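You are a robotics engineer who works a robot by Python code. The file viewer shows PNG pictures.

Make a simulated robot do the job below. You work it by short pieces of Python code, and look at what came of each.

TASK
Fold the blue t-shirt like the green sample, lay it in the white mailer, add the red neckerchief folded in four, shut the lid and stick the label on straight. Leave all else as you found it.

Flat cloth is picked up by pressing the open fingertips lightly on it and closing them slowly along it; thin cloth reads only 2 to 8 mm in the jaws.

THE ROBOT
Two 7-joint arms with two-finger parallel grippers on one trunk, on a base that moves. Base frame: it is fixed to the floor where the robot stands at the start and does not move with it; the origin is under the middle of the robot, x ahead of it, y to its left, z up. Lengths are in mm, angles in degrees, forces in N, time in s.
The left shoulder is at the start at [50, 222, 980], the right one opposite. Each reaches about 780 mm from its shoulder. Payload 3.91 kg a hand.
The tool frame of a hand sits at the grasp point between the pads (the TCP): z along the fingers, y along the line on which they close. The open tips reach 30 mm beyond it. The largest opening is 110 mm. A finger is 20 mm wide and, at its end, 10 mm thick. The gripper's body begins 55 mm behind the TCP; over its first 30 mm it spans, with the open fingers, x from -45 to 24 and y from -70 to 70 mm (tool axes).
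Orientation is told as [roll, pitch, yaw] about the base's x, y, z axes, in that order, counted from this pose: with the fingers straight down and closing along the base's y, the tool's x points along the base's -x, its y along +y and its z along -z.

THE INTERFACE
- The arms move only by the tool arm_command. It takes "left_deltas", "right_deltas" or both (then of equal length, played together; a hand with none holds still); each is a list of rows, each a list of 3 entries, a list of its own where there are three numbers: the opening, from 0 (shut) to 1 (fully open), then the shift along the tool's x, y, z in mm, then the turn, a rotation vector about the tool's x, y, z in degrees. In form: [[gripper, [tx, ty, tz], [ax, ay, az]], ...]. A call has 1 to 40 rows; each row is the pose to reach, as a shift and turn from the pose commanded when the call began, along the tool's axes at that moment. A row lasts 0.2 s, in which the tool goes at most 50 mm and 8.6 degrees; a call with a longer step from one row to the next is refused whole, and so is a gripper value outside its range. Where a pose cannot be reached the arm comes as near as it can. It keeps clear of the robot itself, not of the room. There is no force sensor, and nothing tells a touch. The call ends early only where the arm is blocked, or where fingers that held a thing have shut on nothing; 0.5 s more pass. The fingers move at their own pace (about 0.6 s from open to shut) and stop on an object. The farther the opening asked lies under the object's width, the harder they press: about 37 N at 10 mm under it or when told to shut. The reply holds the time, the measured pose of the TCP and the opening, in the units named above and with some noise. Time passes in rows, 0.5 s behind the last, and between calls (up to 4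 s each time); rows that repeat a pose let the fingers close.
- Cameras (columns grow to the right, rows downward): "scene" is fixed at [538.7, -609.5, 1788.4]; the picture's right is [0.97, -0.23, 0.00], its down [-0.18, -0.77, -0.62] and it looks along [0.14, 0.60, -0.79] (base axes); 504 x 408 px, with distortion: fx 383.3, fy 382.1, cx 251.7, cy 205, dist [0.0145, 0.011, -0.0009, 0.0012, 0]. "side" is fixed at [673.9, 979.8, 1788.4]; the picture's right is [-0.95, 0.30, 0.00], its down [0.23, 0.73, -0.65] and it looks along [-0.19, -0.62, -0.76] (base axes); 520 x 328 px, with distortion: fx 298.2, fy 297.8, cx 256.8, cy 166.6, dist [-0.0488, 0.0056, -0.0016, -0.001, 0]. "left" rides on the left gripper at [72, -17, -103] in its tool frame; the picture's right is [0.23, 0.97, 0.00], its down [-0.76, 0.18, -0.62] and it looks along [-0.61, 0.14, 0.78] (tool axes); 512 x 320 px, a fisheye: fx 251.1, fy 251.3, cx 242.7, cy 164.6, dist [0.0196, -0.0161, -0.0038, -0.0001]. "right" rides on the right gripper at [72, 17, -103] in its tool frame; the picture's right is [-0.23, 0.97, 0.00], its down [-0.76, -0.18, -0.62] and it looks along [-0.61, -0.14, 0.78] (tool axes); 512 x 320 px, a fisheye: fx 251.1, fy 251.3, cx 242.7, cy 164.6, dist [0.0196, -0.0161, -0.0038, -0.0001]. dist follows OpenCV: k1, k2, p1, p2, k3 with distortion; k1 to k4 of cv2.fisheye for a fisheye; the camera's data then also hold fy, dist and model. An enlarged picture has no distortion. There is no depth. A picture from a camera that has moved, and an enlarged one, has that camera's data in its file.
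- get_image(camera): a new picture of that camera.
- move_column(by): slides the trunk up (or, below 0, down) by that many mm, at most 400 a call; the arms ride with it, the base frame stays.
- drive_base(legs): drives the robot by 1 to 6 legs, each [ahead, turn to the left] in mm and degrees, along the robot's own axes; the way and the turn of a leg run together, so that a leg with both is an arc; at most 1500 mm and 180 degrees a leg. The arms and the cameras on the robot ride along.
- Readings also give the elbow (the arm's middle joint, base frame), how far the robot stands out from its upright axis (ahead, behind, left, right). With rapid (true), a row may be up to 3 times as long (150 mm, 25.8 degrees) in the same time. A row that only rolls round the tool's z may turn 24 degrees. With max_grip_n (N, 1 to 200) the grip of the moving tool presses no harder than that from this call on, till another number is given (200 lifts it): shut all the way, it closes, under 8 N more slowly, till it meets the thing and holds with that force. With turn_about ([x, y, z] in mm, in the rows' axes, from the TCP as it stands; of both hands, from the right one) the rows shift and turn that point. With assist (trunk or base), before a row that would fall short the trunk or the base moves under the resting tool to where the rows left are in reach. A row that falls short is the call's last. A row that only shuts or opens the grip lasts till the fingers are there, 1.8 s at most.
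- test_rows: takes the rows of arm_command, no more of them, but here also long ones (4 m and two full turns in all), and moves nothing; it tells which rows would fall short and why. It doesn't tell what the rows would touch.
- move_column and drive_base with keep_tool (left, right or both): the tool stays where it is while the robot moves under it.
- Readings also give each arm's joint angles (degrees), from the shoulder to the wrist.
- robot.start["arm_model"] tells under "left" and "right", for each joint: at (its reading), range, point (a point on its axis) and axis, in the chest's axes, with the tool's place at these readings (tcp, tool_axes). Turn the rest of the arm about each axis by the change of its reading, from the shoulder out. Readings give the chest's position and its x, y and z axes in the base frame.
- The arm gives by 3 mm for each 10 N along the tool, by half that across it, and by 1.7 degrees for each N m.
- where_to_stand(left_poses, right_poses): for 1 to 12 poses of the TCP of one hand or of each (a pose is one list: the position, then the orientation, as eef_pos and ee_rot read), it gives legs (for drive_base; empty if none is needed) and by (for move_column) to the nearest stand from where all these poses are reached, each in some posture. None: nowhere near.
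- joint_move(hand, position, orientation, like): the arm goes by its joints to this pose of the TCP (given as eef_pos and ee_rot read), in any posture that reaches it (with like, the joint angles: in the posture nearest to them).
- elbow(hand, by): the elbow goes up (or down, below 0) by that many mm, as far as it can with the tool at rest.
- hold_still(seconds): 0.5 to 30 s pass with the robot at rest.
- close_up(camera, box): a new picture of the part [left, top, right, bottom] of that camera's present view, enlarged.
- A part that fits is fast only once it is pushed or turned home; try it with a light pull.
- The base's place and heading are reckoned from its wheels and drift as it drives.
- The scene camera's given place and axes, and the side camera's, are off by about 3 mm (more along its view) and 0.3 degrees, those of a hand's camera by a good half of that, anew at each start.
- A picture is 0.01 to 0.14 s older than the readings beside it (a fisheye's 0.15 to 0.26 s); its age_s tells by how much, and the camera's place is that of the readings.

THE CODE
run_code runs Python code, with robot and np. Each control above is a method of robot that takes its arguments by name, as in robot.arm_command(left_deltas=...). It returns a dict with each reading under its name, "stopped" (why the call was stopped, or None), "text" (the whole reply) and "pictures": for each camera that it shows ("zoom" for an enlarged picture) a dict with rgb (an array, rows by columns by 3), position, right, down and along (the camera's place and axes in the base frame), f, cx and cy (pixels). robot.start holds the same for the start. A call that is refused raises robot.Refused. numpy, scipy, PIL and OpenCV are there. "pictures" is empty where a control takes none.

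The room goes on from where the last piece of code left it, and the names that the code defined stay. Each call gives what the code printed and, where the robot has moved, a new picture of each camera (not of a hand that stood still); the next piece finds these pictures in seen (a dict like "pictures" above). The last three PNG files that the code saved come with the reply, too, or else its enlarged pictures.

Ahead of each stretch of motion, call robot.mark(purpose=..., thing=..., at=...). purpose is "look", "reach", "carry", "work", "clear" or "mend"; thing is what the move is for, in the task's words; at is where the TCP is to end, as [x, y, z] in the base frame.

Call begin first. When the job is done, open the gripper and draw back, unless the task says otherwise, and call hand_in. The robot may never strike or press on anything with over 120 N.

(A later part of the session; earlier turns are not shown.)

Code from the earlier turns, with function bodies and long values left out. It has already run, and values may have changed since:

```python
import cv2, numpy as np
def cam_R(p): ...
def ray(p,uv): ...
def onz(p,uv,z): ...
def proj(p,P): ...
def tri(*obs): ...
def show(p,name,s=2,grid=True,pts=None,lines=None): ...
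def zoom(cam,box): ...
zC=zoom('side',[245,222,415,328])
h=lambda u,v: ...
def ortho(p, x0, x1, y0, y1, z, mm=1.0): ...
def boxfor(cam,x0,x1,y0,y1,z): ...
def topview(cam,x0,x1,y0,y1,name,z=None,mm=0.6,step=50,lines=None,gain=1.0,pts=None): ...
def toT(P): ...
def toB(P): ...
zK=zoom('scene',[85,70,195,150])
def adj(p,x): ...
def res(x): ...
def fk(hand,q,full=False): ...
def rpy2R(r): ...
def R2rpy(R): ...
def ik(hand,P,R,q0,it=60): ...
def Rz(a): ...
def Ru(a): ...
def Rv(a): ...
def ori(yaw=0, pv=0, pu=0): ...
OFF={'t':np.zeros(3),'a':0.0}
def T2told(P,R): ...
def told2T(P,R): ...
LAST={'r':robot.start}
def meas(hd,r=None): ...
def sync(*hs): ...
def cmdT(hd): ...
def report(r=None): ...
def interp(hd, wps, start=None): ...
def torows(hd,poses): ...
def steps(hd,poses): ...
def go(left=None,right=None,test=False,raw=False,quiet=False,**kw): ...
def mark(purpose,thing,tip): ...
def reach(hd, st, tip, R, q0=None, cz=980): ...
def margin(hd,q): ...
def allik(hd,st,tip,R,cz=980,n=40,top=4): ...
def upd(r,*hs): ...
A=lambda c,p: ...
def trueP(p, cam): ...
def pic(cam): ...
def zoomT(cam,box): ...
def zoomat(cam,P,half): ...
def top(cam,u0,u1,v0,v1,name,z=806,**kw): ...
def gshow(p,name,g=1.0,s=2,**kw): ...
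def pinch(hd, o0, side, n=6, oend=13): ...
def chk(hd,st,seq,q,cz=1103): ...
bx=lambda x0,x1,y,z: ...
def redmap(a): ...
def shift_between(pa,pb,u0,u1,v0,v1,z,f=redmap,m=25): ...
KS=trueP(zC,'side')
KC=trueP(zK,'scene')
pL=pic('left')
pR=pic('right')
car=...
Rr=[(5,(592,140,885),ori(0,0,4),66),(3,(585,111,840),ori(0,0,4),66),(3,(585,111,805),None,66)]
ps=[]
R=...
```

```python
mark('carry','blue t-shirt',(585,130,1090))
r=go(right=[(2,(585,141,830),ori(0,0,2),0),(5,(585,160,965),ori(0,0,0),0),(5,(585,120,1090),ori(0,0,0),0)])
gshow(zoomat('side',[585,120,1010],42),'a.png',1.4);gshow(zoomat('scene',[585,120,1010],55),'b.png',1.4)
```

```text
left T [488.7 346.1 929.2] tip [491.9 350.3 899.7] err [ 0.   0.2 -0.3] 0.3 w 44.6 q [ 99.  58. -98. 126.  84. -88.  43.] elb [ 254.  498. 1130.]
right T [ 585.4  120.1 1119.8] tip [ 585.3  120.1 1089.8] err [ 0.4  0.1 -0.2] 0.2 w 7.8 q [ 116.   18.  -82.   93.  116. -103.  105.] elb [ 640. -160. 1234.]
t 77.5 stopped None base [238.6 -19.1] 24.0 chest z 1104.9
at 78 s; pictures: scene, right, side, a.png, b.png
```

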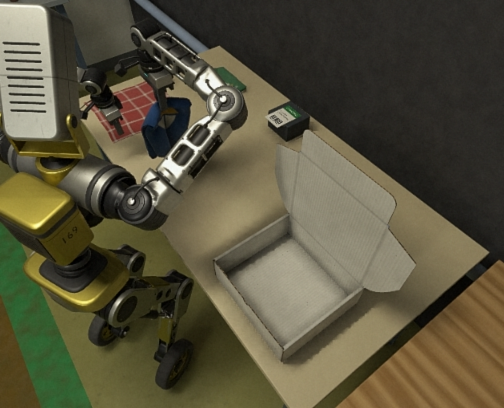

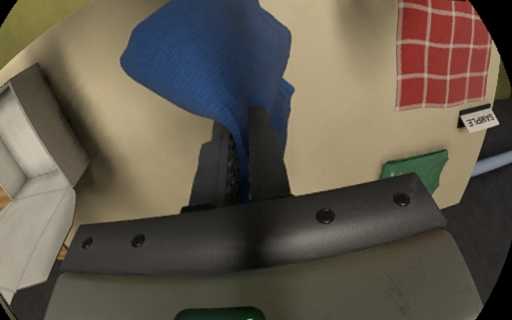

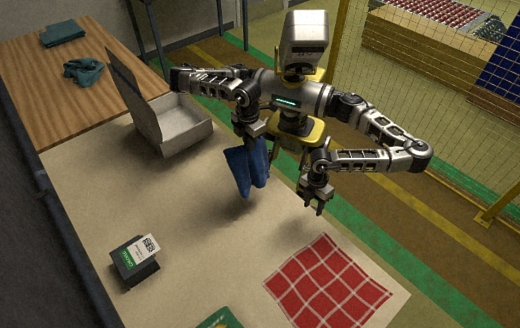

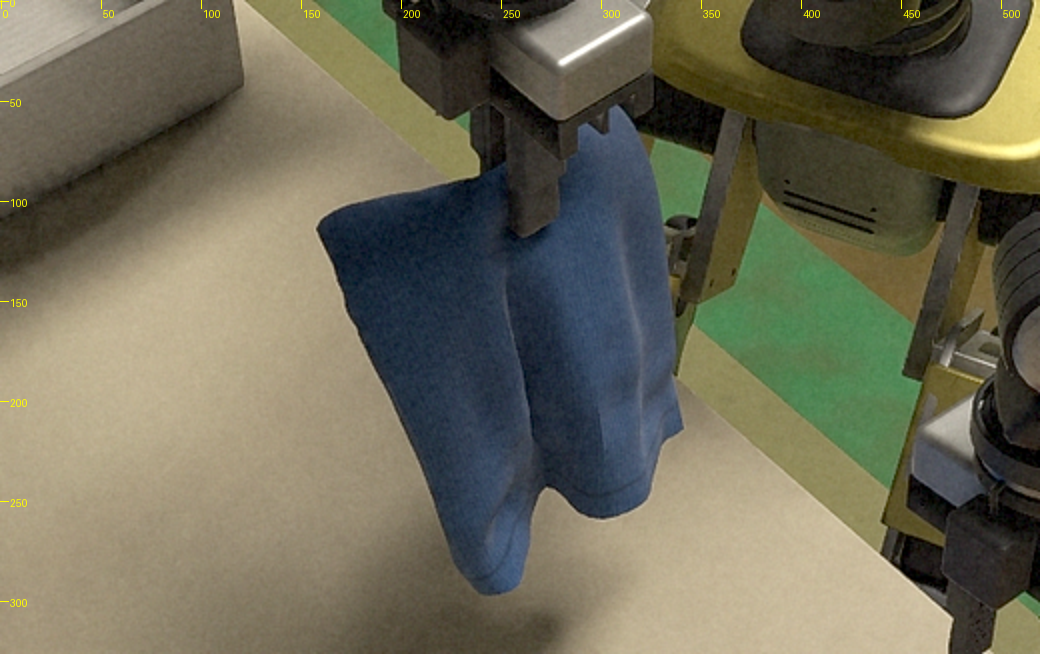

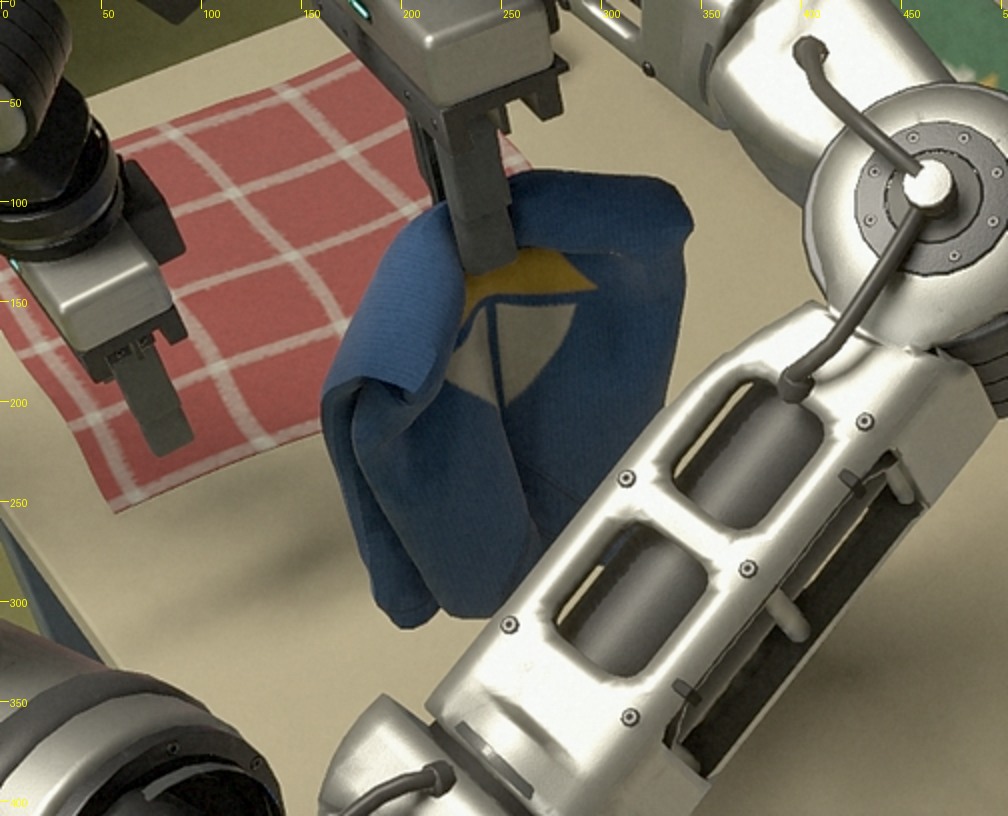

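```python
ps_=zoomat('side',[585,120,1010],42);pc_=zoomat('scene',[585,120,1010],55)
print('far top',tri((ps_,h(318,228)),(pc_,h(693,225))))
print('near hem',tri((ps_,h(683,430)),(pc_,h(440,610))),tri((ps_,h(603,518)),(pc_,h(405,628))))
for uv in[(493,595),(603,518),(683,430)]:
    d=ray(ps_,h(*uv))[0];o=ps_['position'];print([(o+d*(v-o[1])/d[1]).round() for v in(110,130,150)])
q=LAST['r']['right_joint angles']
for hdg in(-10,-22):
    A_=Rz(hdg-24.7);c=np.array([235,-17,0]);P=A_@(np.array([585,120,1090])-c)+c;E=A_@(np.array([635,-155,1234])-c)+c
    print(hdg,P,E)
    chk('right',(235,-17,hdg),[(P.round(),ori(hdg-24.7)),((610,-300,1095),ori(-10,0,-5)),((610,-490,1085),ori(0,0,-15)),((610,-500,965),ori(0,0,-25)),((610,-385,840),ori(0,0,-10))],q)
```

```text
far top (array([ 659.6,   78. , 1095.7]), [0.1, 0.1])
near hem (array([527.2, 144.1, 911.4]), [13.7, 13.7]) (array([544.8, 153.3, 881.1]), [18.5, 18.5])
[array([603., 110., 812.]), array([618., 130., 849.]), array([633., 150., 885.])]
[array([530., 110., 813.]), array([548., 130., 850.]), array([565., 150., 886.])]
[array([476., 110., 843.]), array([495., 130., 878.]), array([515., 150., 913.])]
-10 [ 600.7 -103.6 1090. ] [ 485.3 -358.2 1234. ]
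right [ 601. -104. 1090.] [ 116.   17.  -82.   92.  116. -104.  105.] 0.0 [ 488. -359. 1234.]
right (610, -300, 1095) [ 118.   43.  -87.   96.  110. -113.   56.] 0.2 [ 414. -466. 1211.]
right (610, -490, 1085) [ 125.   58. -102.   87.   92. -113.   14.] 0.3 [ 349. -507. 1200.]
right (610, -500, 965) [ 110.   63. -104.  101.   77. -103.   24.] 0.0 [ 345. -522. 1152.]
right (610, -385, 840) [  93.   57. -102.  107.   81.  -86.   40.] 0.0 [ 378. -512. 1107.]
-22 [ 574.7 -177.8 1090. ] [ 408.9 -402.8 1234. ]
right [ 575. -178. 1090.] [ 116.   17.  -82.   92.  116. -104.  105.] 0.0 [ 412. -404. 1234.]
right (610, -300, 1095) [ 115.   26.  -85.   83.  107. -111.   48.] 0.0 [ 388. -440. 1221.]
right (610, -490, 1085) [ 114.   39.  -92.   73.   89. -111.    9.] 0.0 [ 341. -483. 1204.]
right (610, -500, 965) [ 101.   43.  -95.   88.   75. -102.   20.] 0.0 [ 338. -502. 1146.]
right (610, -385, 840) [ 85.  39. -91.  94.  77. -91.  34.] 0.0 [ 361. -491. 1079.]
at 79 s; pictures: 149_zoom.png, 150_zoom.png
```

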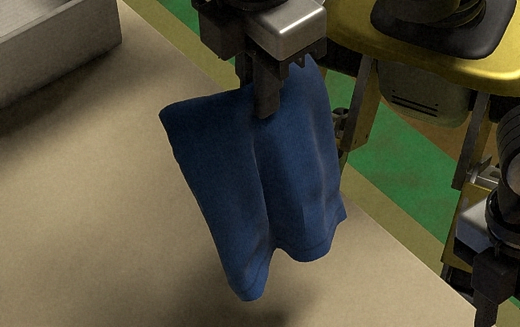

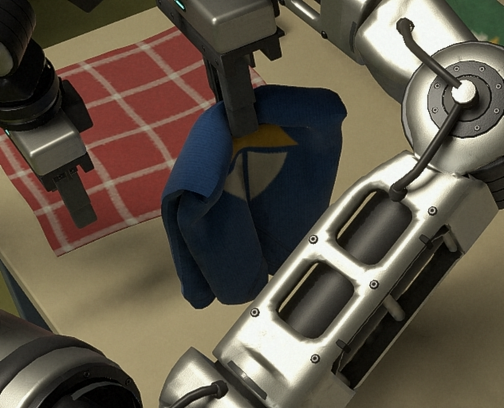

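```python
mark('carry','blue t-shirt',(584,-155,1090))
upd(robot.drive_base(legs=[[0,-43]]));report()
gshow(zoomat('side',[584,-155,1000],42),'a.png',1.4);gshow(zoomat('scene',[584,-155,1000],65),'b.png',1.4)
pR=pic('right')
box_top=[[480.6,-289,897],[483.6,-583.2,897],[745,-582,897],[742,-288.4,897],[480.6,-289,897]]
show(pR,'c.png',lines=[box_top])
```

```text
left T [665.4  79.5 929.3] tip [670.7  80.4 899.8] err [0. 0. 0.] 0.0 w 44.6 q [ 99.  58. -98. 126.  84. -88.  43.] elb [ 596.  352. 1130.]
right T [ 584.6 -152.  1119.7] tip [ 584.5 -152.  1089.7] err [0. 0. 0.] 0.0 w 7.7 q [ 116.   18.  -82.   93.  116. -104.  104.] elb [ 438. -394. 1234.]
t 81.6 stopped None base [238.4 -17.7] -18.3 chest z 1105.0
at 82 s; pictures: scene, right, left, side, a.png, b.png, c.png
```

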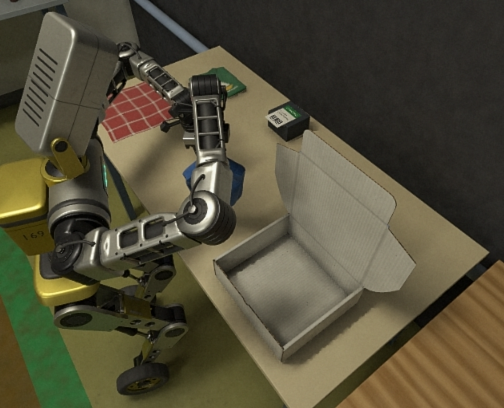

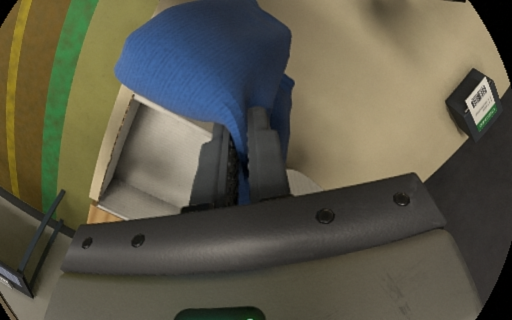

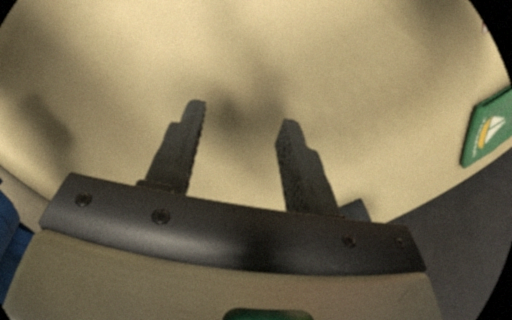

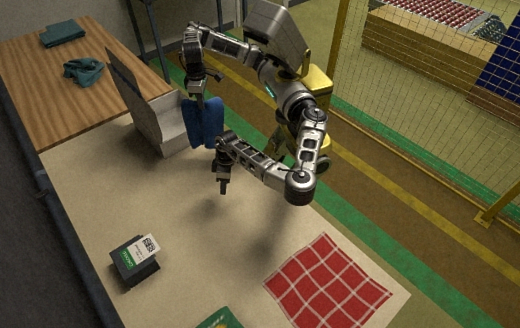

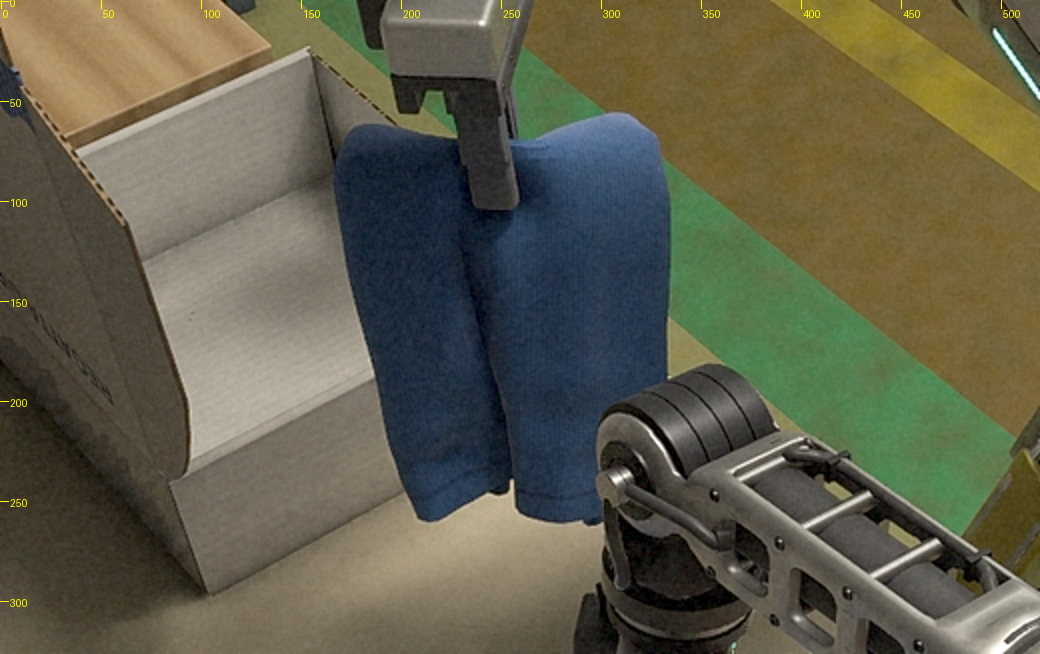

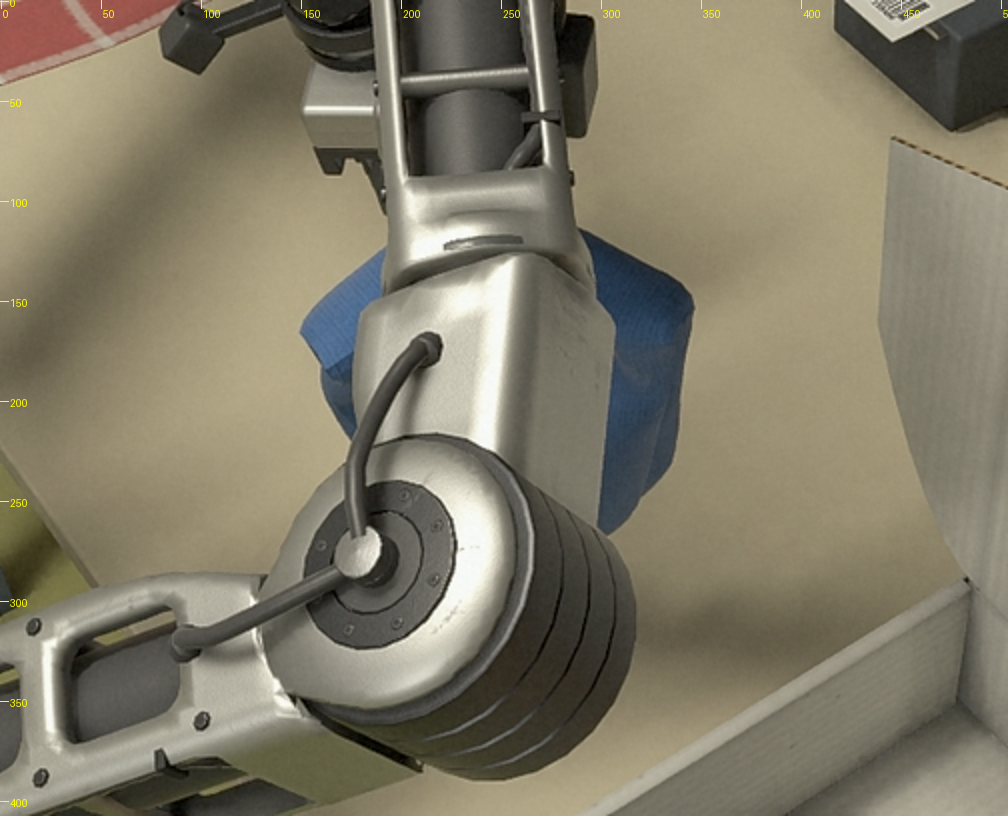

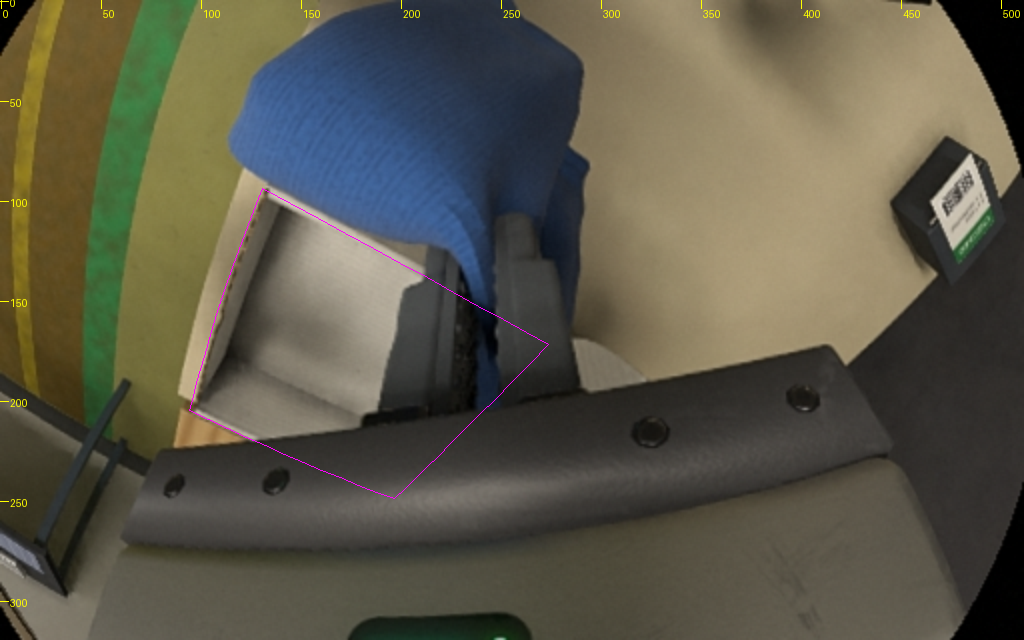

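```python
mark('carry','blue t-shirt',(610,-520,1005))
Rr=[(4,(600,-250,1110),ori(-22,0,-4),0),(5,(608,-420,1108),ori(-4,0,-14),0),(4,(610,-505,1075),ori(0,0,-24),0),(4,(610,-522,1003),ori(0,0,-32),0)]
go(right=Rr,test=True)
r=go(right=Rr)
gshow(zoomat('side',[610,-500,900],38),'a.png',1.4);gshow(zoomat('scene',[610,-490,900],90),'b.png',1.4)
```

```text
{'right': (np.float64(36.3), np.float64(5.2))} 17
every row is in reach
left T [665.4  79.2 929.3] tip [670.7  80.2 899.8] err [ 0.  -0.2  0. ] 0.1 w 44.6 q [ 99.  58. -98. 126.  84. -88.  43.] elb [ 596.  352. 1130.]
right T [ 609.4 -506.1 1028.2] tip [ 609.5 -522.  1002.8] err [-0.6  0.  -0.2] 0.2 w 7.5 q [ 122.   46. -120.   92.   82.  -96.   21.] elb [ 332. -496. 1212.]
t 86.4 stopped None base [238.4 -17.6] -18.3 chest z 1104.6
at 87 s; pictures: scene, right, side, a.png, b.png
```

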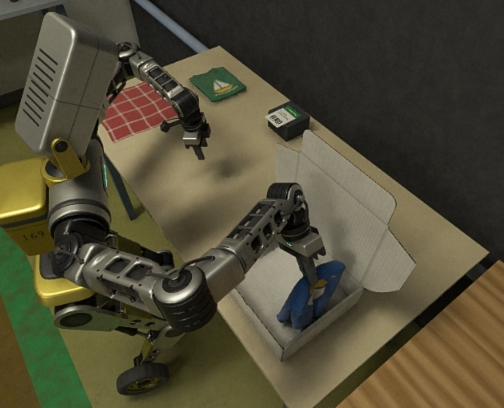

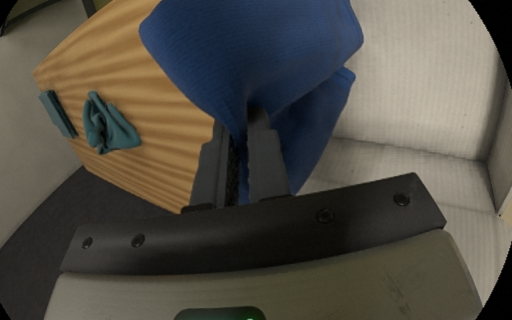

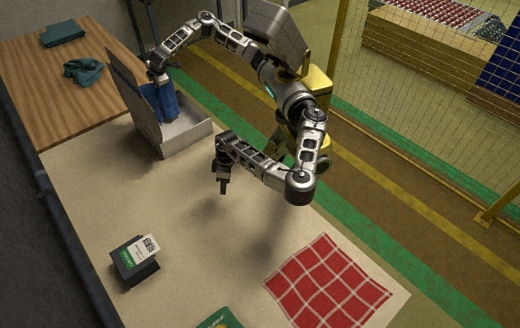

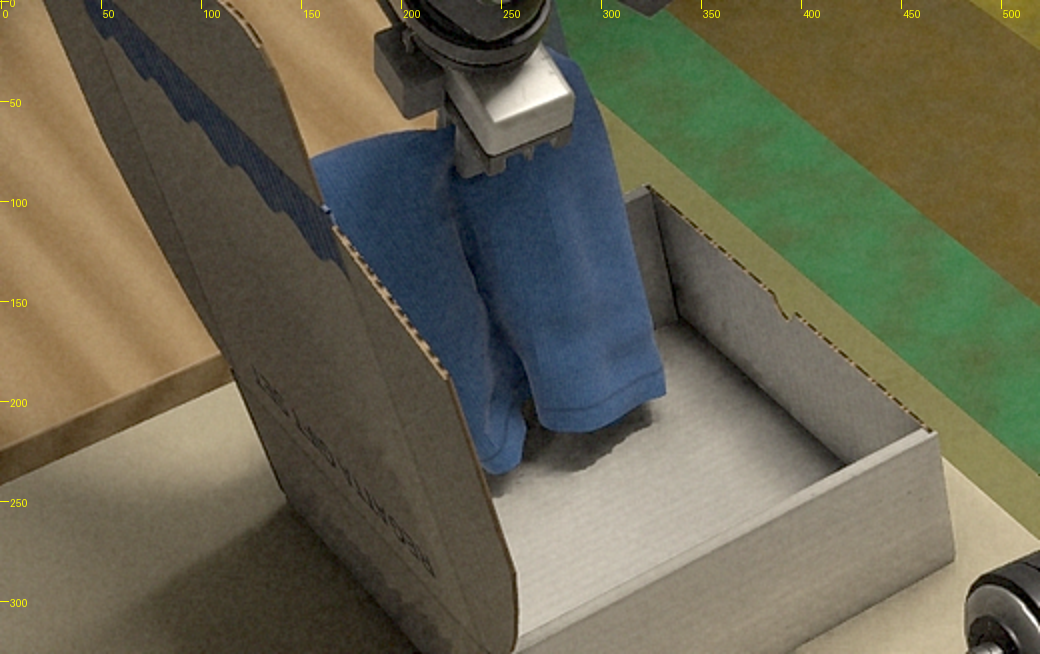

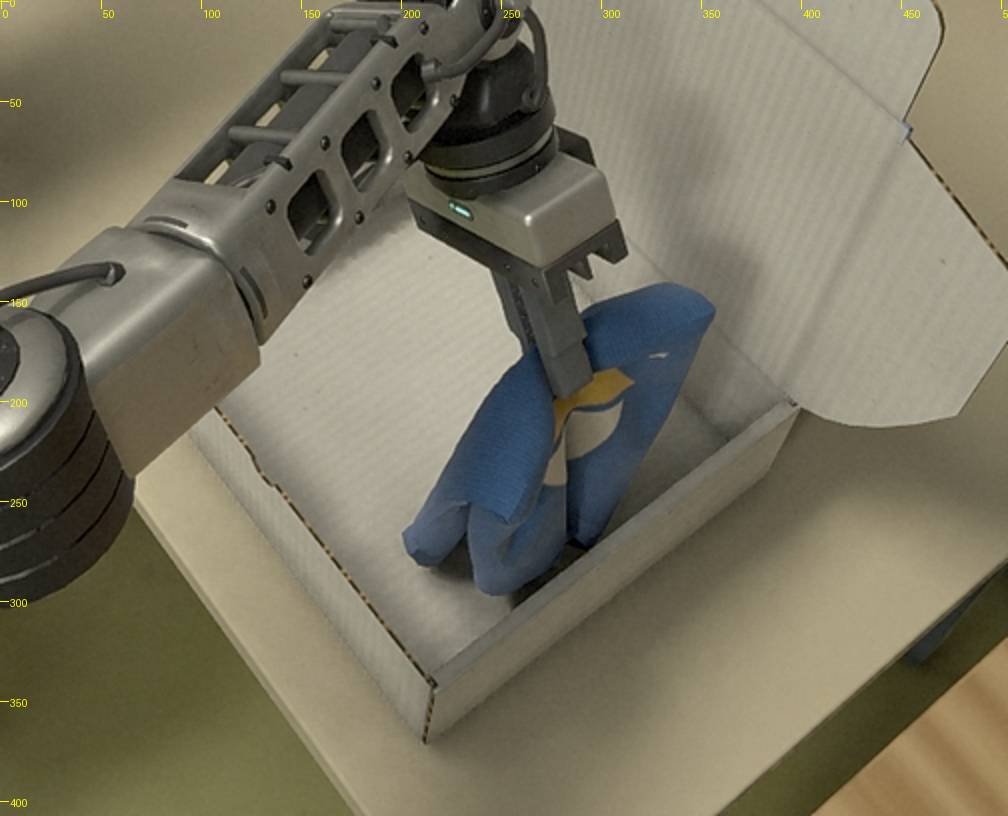

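```python
ps_=zoomat('side',[610,-500,900],38);pc_=zoomat('scene',[610,-490,900],90);pr_=pic('right')
print('near hem corner',tri((ps_,h(665,394)),(pc_,h(430,566))),tri((ps_,h(665,394)),(pc_,h(404,537))))
print(tri((ps_,h(585,432)),(pc_,h(404,537))))
for uv in[(665,394),(585,432),(505,473)]:
    print('side',onz(ps_,[h(*uv)],815),onz(ps_,[h(*uv)],835))
for uv in[(404,537),(430,566),(490,594),(585,548)]:
    print('scene',onz(pc_,[h(*uv)],815),onz(pc_,[h(*uv)],835))
print('shadow',onz(ps_,[h(580,470),h(650,428),h(495,497)],806))
show(pr_,'a.png',lines=[box_top])
```

```text
near hem corner (array([ 540.2, -508.8,  815.5]), [4.7, 4.7]) (array([ 540.9, -492.1,  826.7]), [1.0, 1.0])
(array([ 567.5, -496.8,  811. ]), [24.7, 24.7])
side [[ 536.2 -506.5  815. ]] [[ 545.7 -482.9  835. ]]
side [[ 589.8 -506.7  815. ]] [[ 598.2 -483.1  835. ]]
side [[ 643.1 -504.5  815. ]] [[ 650.4 -480.9  835. ]]
scene [[ 543.3 -488.3  815. ]] [[ 537.5 -494.1  835. ]]
scene [[ 544.6 -510.7  815. ]] [[ 538.8 -516.   835. ]]
scene [[ 561.9 -543.5  815. ]] [[ 555.8 -548.2  835. ]]
scene [[ 623.8 -555.3  815. ]] [[ 616.3 -559.7  835. ]]
shadow [[ 605.1 -489.4  806. ]
 [ 554.8 -495.7  806. ]
 [ 654.2 -500.2  806. ]]
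at 91 s; pictures: a.png
```

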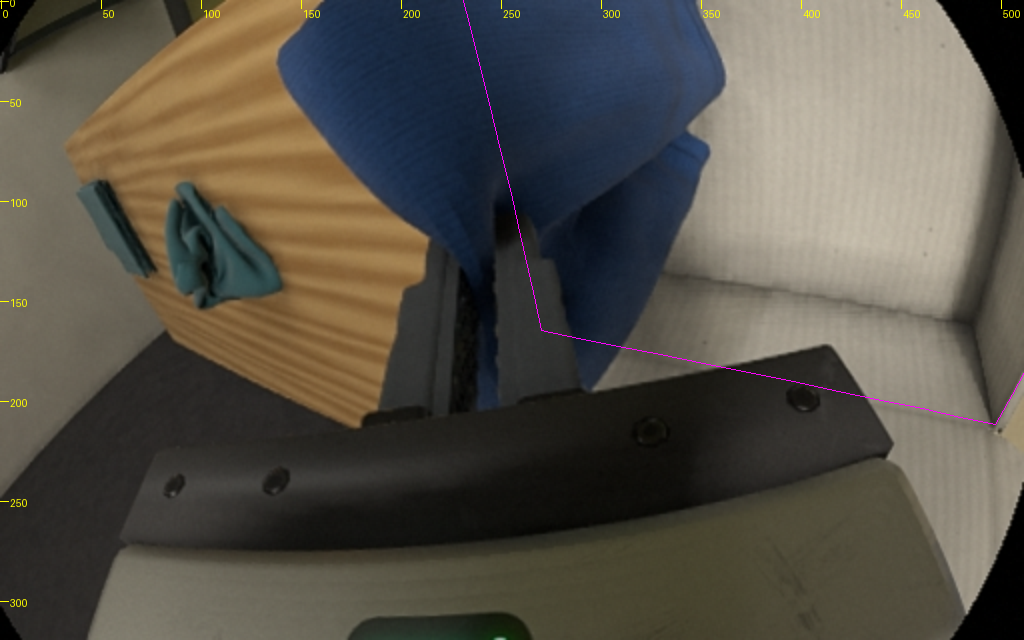

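```python
mark('carry','blue t-shirt',(610,-372,842))
Rr=[(3,(610,-566,990),ori(0,0,-34),0),(3,(610,-535,974),ori(0,0,-38),0),(3,(610,-492,952),ori(0,0,-40),0),(3,(610,-450,912),ori(0,0,-36),0)]
go(right=Rr+[(3,(610,-410,872),ori(0,0,-26),0),(3,(610,-374,845),ori(0,0,-12),0)],test=True)
r=go(right=Rr)
gshow(zoomat('side',[610,-470,880],38),'a.png',1.4);gshow(zoomat('scene',[610,-470,860],90),'b.png',1.4)
```

```text
{'right': (np.float64(23.6), np.float64(4.7))} 18
every row is in reach
left T [665.4  79.1 929.3] tip [670.7  80.1 899.8] err [-0.  -0.3  0. ] 0.1 w 44.6 q [ 99.  58. -98. 126.  84. -88.  43.] elb [ 597.  352. 1130.]
right T [ 610.1 -432.3  936. ] tip [ 610.1 -450.   911.8] err [ 0.1  0.1 -0.3] 0.1 w 7.5 q [ 111.   38. -121.  101.   76.  -94.   42.] elb [ 383. -479. 1182.]
t 93.7 stopped None base [238.4 -17.7] -18.3 chest z 1105.4
at 94 s; pictures: scene, right, side, a.png, b.png
```

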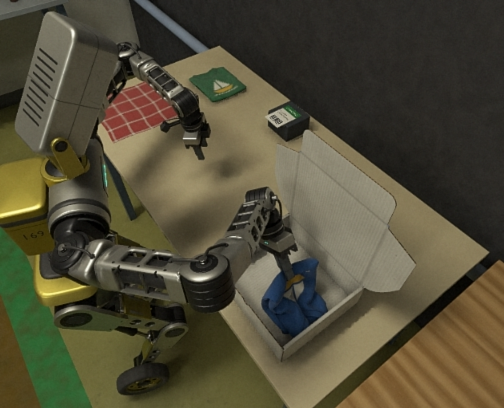

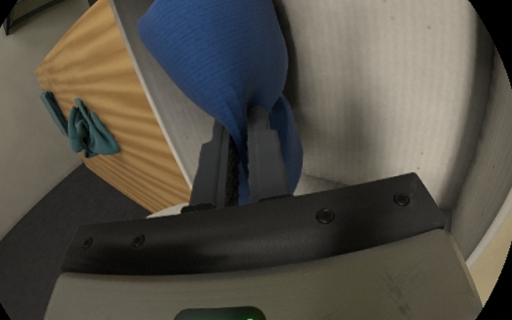

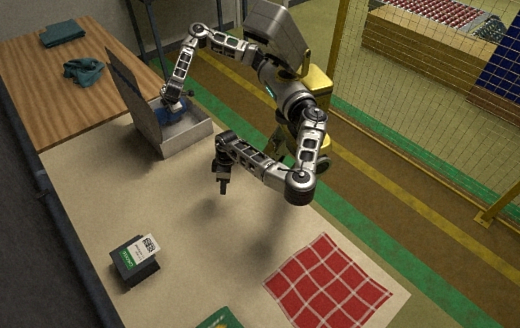

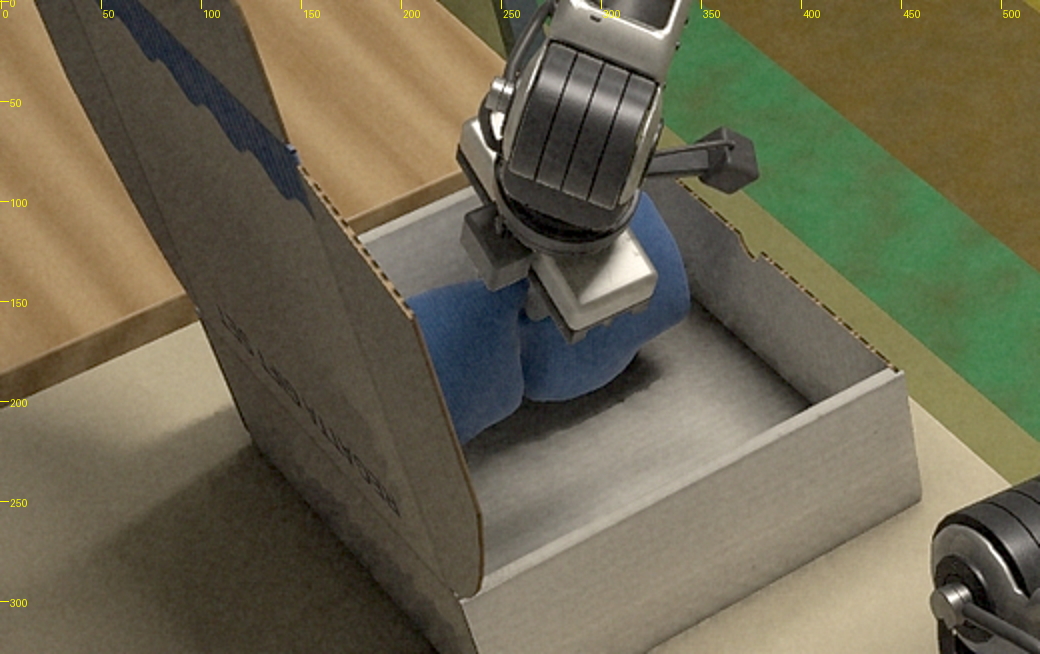

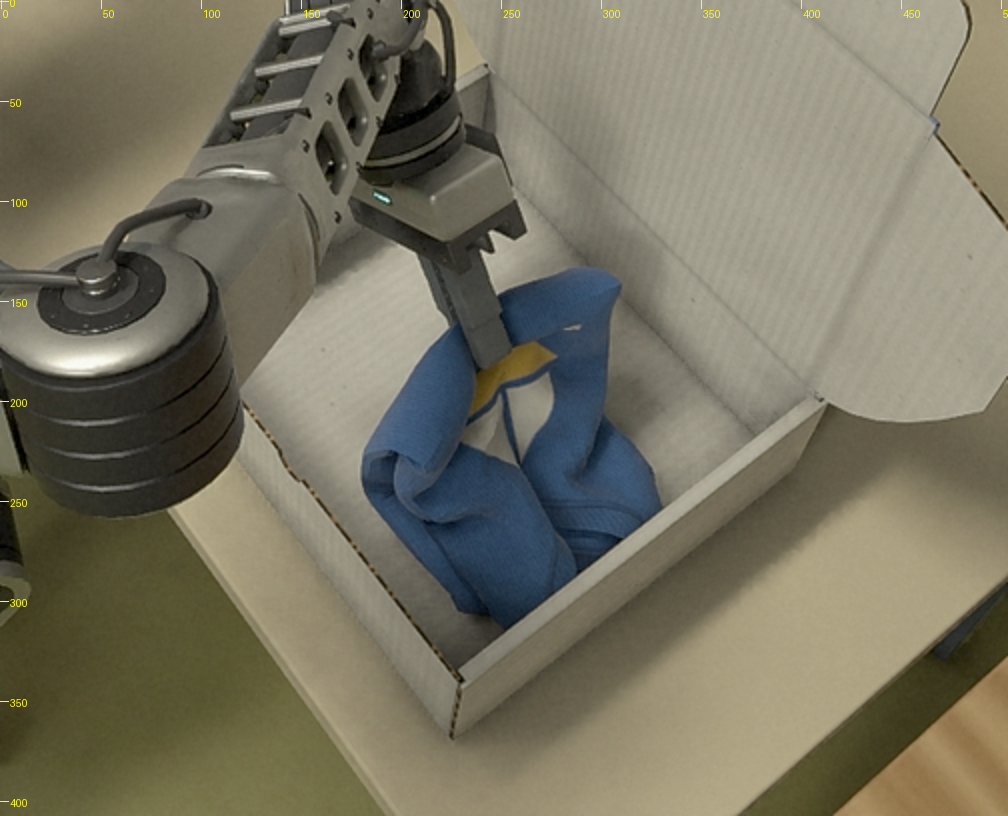

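```python
r=go(right=[(3,(611,-408,872),ori(0,0,-26),0),(4,(612,-370,843),ori(0,0,-12),0)])
gshow(zoomat('side',[610,-440,860],38),'a.png',1.4);gshow(zoomat('scene',[610,-450,840],85),'b.png',1.4)
```

```text
left T [665.4  79.1 929.4] tip [670.7  80.1 899.9] err [-0.  -0.3  0.1] 0.1 w 44.6 q [ 99.  58. -98. 126.  84. -88.  43.] elb [ 596.  352. 1129.]
right T [ 612.1 -364.4  872.7] tip [ 612.2 -370.6  843.3] err [ 0.1 -0.6  0.4] 0.3 w 7.4 q [ 101.   40. -114.  100.   86.  -80.   41.] elb [ 383. -487. 1143.]
t 95.7 stopped None base [238.4 -17.7] -18.3 chest z 1104.3
at 96 s; pictures: scene, right, side, a.png, b.png
```

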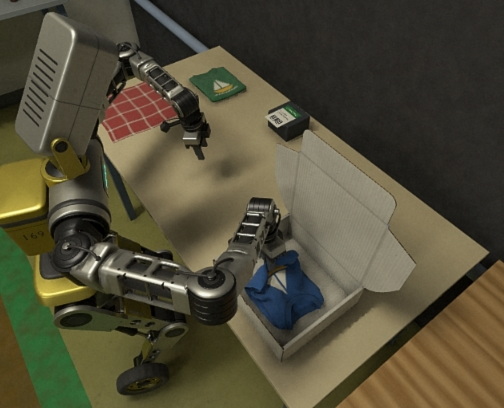

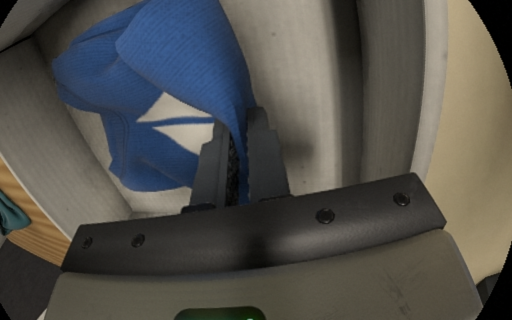

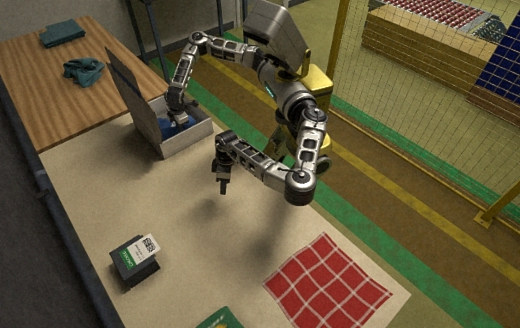

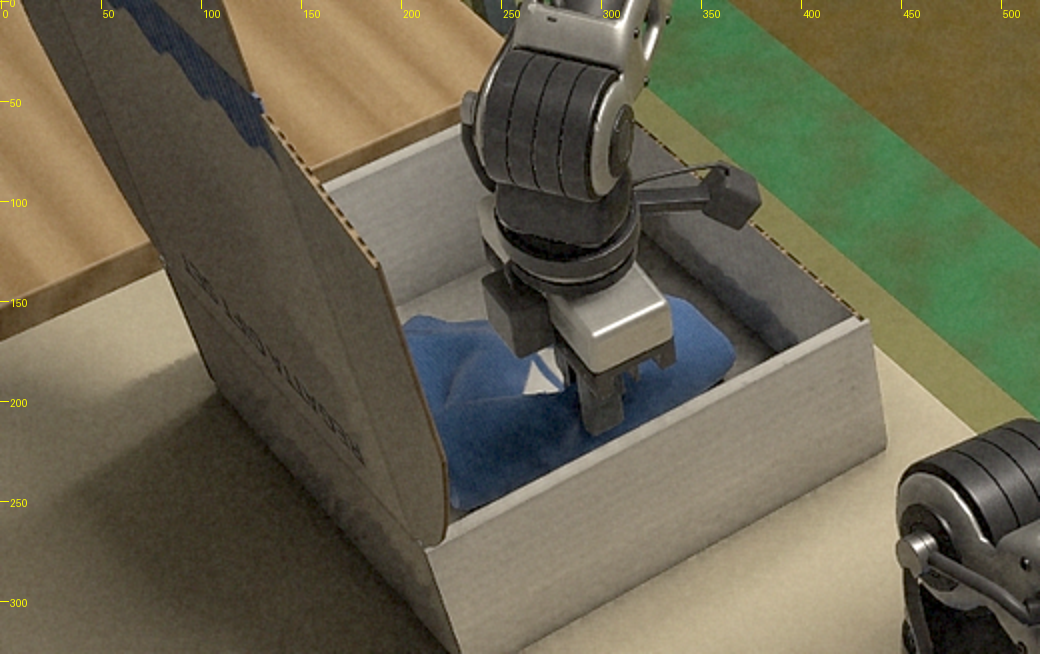

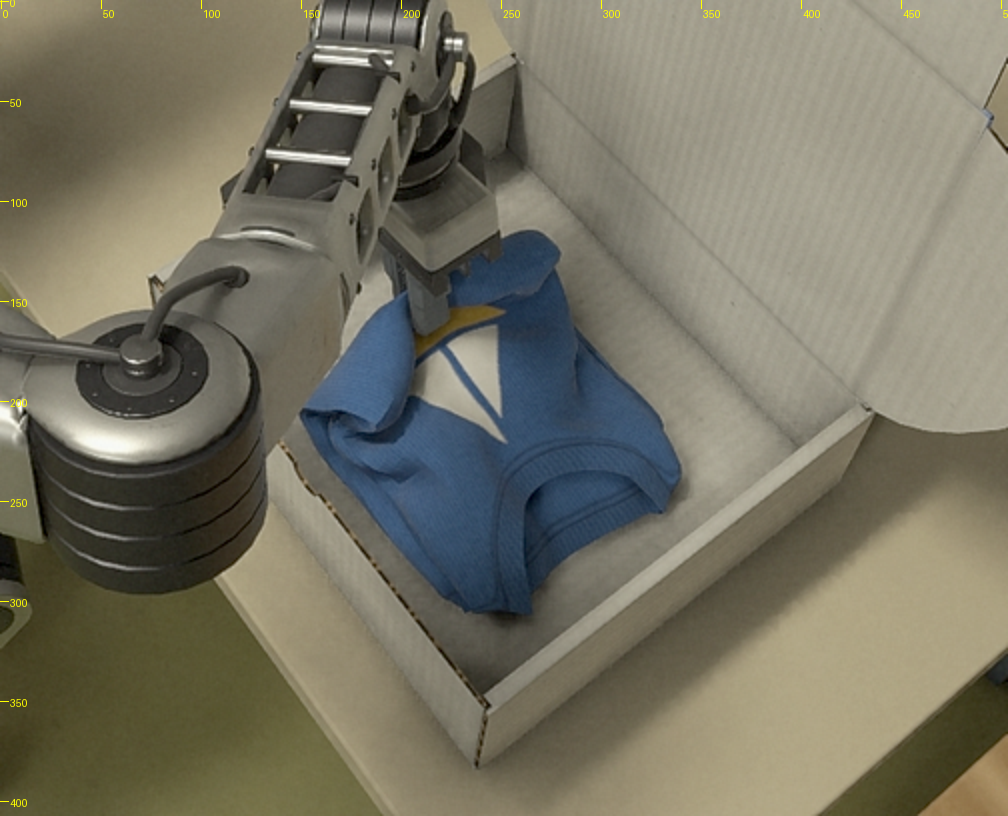

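```python
mark('clear','blue t-shirt',(612,-362,842))
r=go(right=[(2,(612,-368,838),ori(0,0,-2),26),(3,(612,-360,842),ori(0,0,16),52)])
gshow(zoomat('right',[612,-380,830],150),'a.png',1.4);gshow(zoomat('scene',[610,-450,840],85),'b.png',1.4)
```

```text
left T [665.4  79.2 929.3] tip [670.7  80.2 899.8] err [ 0.  -0.2  0. ] 0.0 w 44.6 q [ 99.  58. -98. 126.  84. -88.  43.] elb [ 596.  352. 1129.]
right T [ 612.5 -368.3  871.1] tip [ 612.5 -359.9  842.3] err [ 0.5 -0.1  0.3] 0.3 w 52.5 q [  93.   50. -103.   91.  107.  -73.   18.] elb [ 341. -513. 1110.]
t 97.5 stopped None base [238.4 -17.7] -18.3 chest z 1104.3
at 98 s; pictures: scene, right, side, a.png, b.png
```

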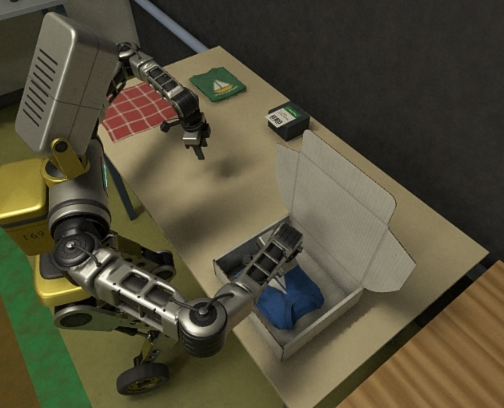

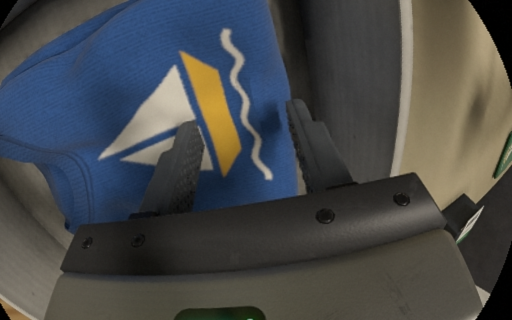

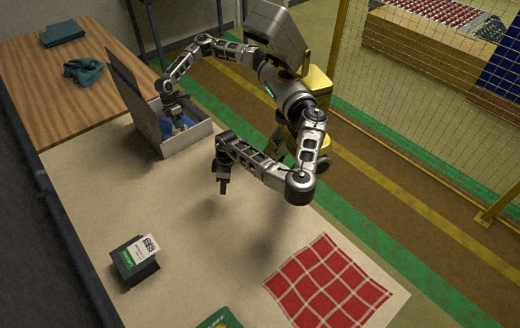

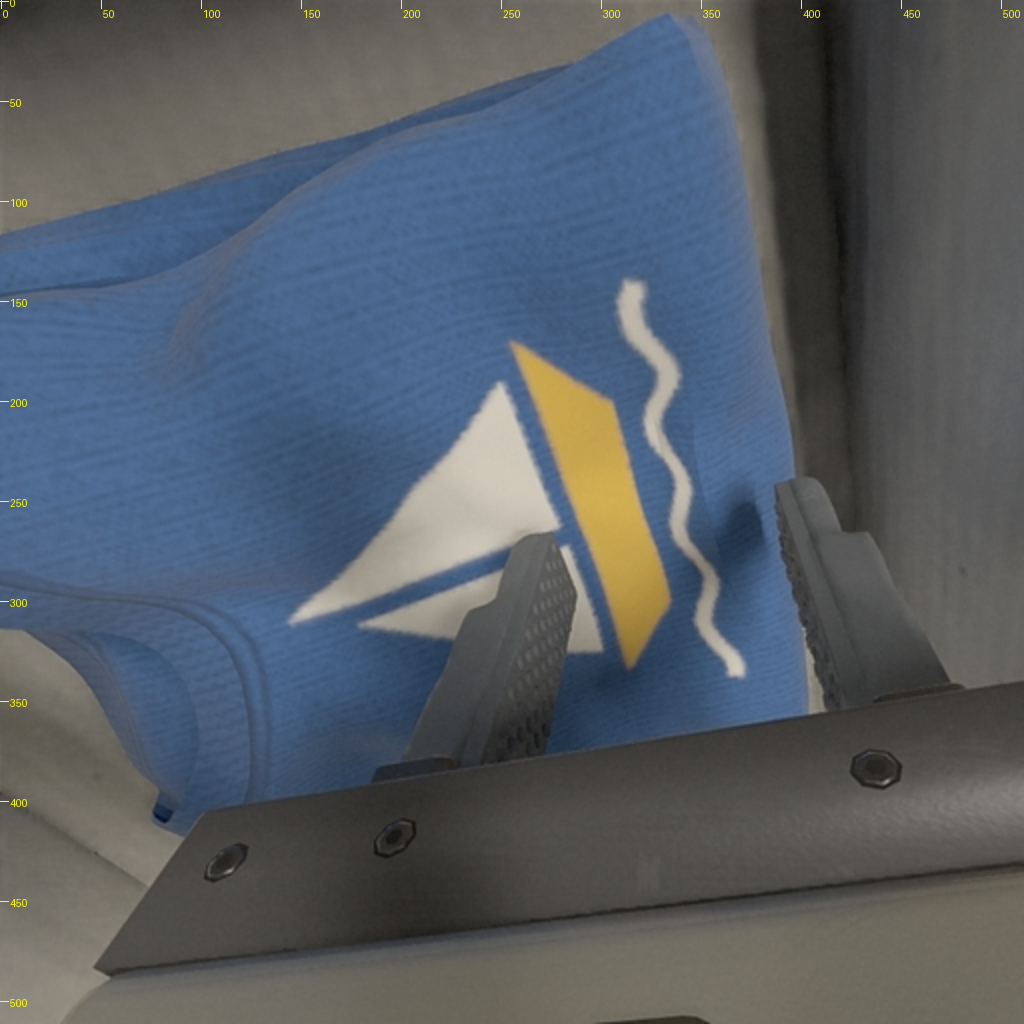

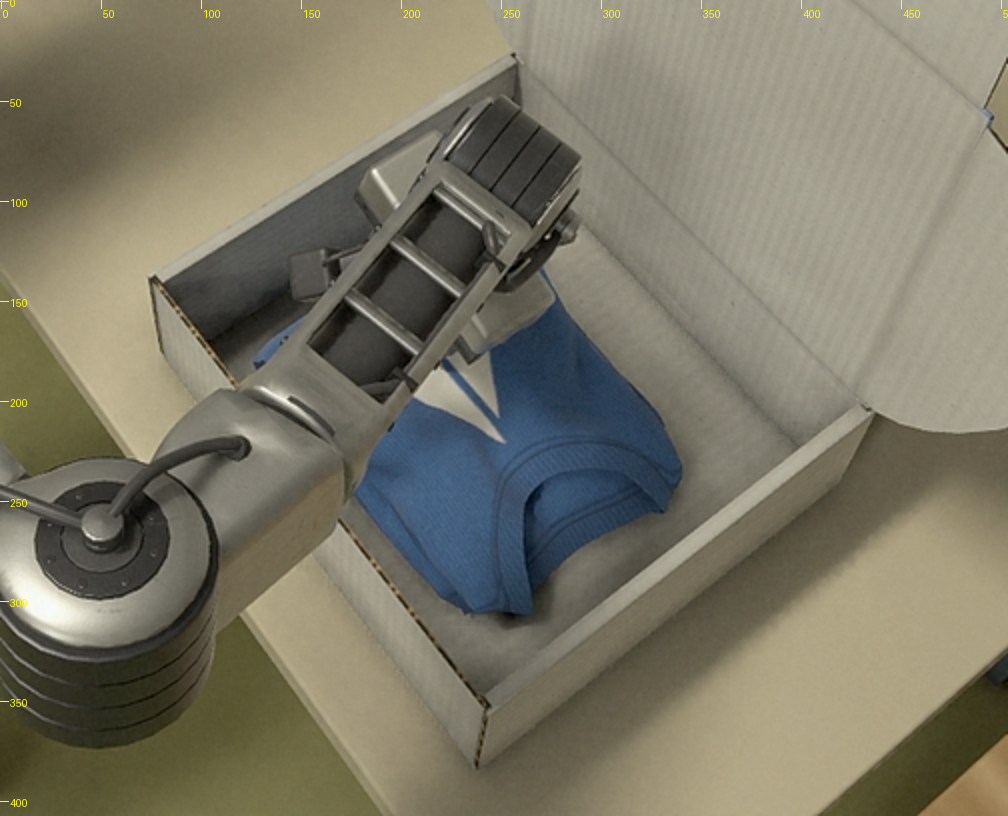

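```python
mark('clear','blue t-shirt',(600,-385,965))
r=go(right=[(5,(602,-385,965),ori(0,0,0),52)])
top('right',470,760,-600,-280,'a.png',z=820,mm=0.35,step=20,gain=1.3)
gshow(zoomat('scene',[610,-450,830],62),'b.png',1.4);gshow(zoomat('side',[610,-450,840],28),'c.png',1.4)
```

```text
left T [665.4  79.2 929.3] tip [670.7  80.2 899.8] err [ 0.  -0.2  0. ] 0.1 w 44.6 q [ 99.  58. -98. 126.  84. -88.  43.] elb [ 597.  352. 1130.]
right T [ 601.5 -385.4  995. ] tip [ 601.6 -385.3  965. ] err [-0.5 -0.4  0. ] 0.2 w 52.5 q [ 111.   49. -104.   96.  104.  -90.   28.] elb [ 335. -507. 1177.]
t 99.3 stopped None base [238.4 -17.7] -18.3 chest z 1104.9
at 99 s; pictures: scene, right, side, a.png, b.png, c.png
```

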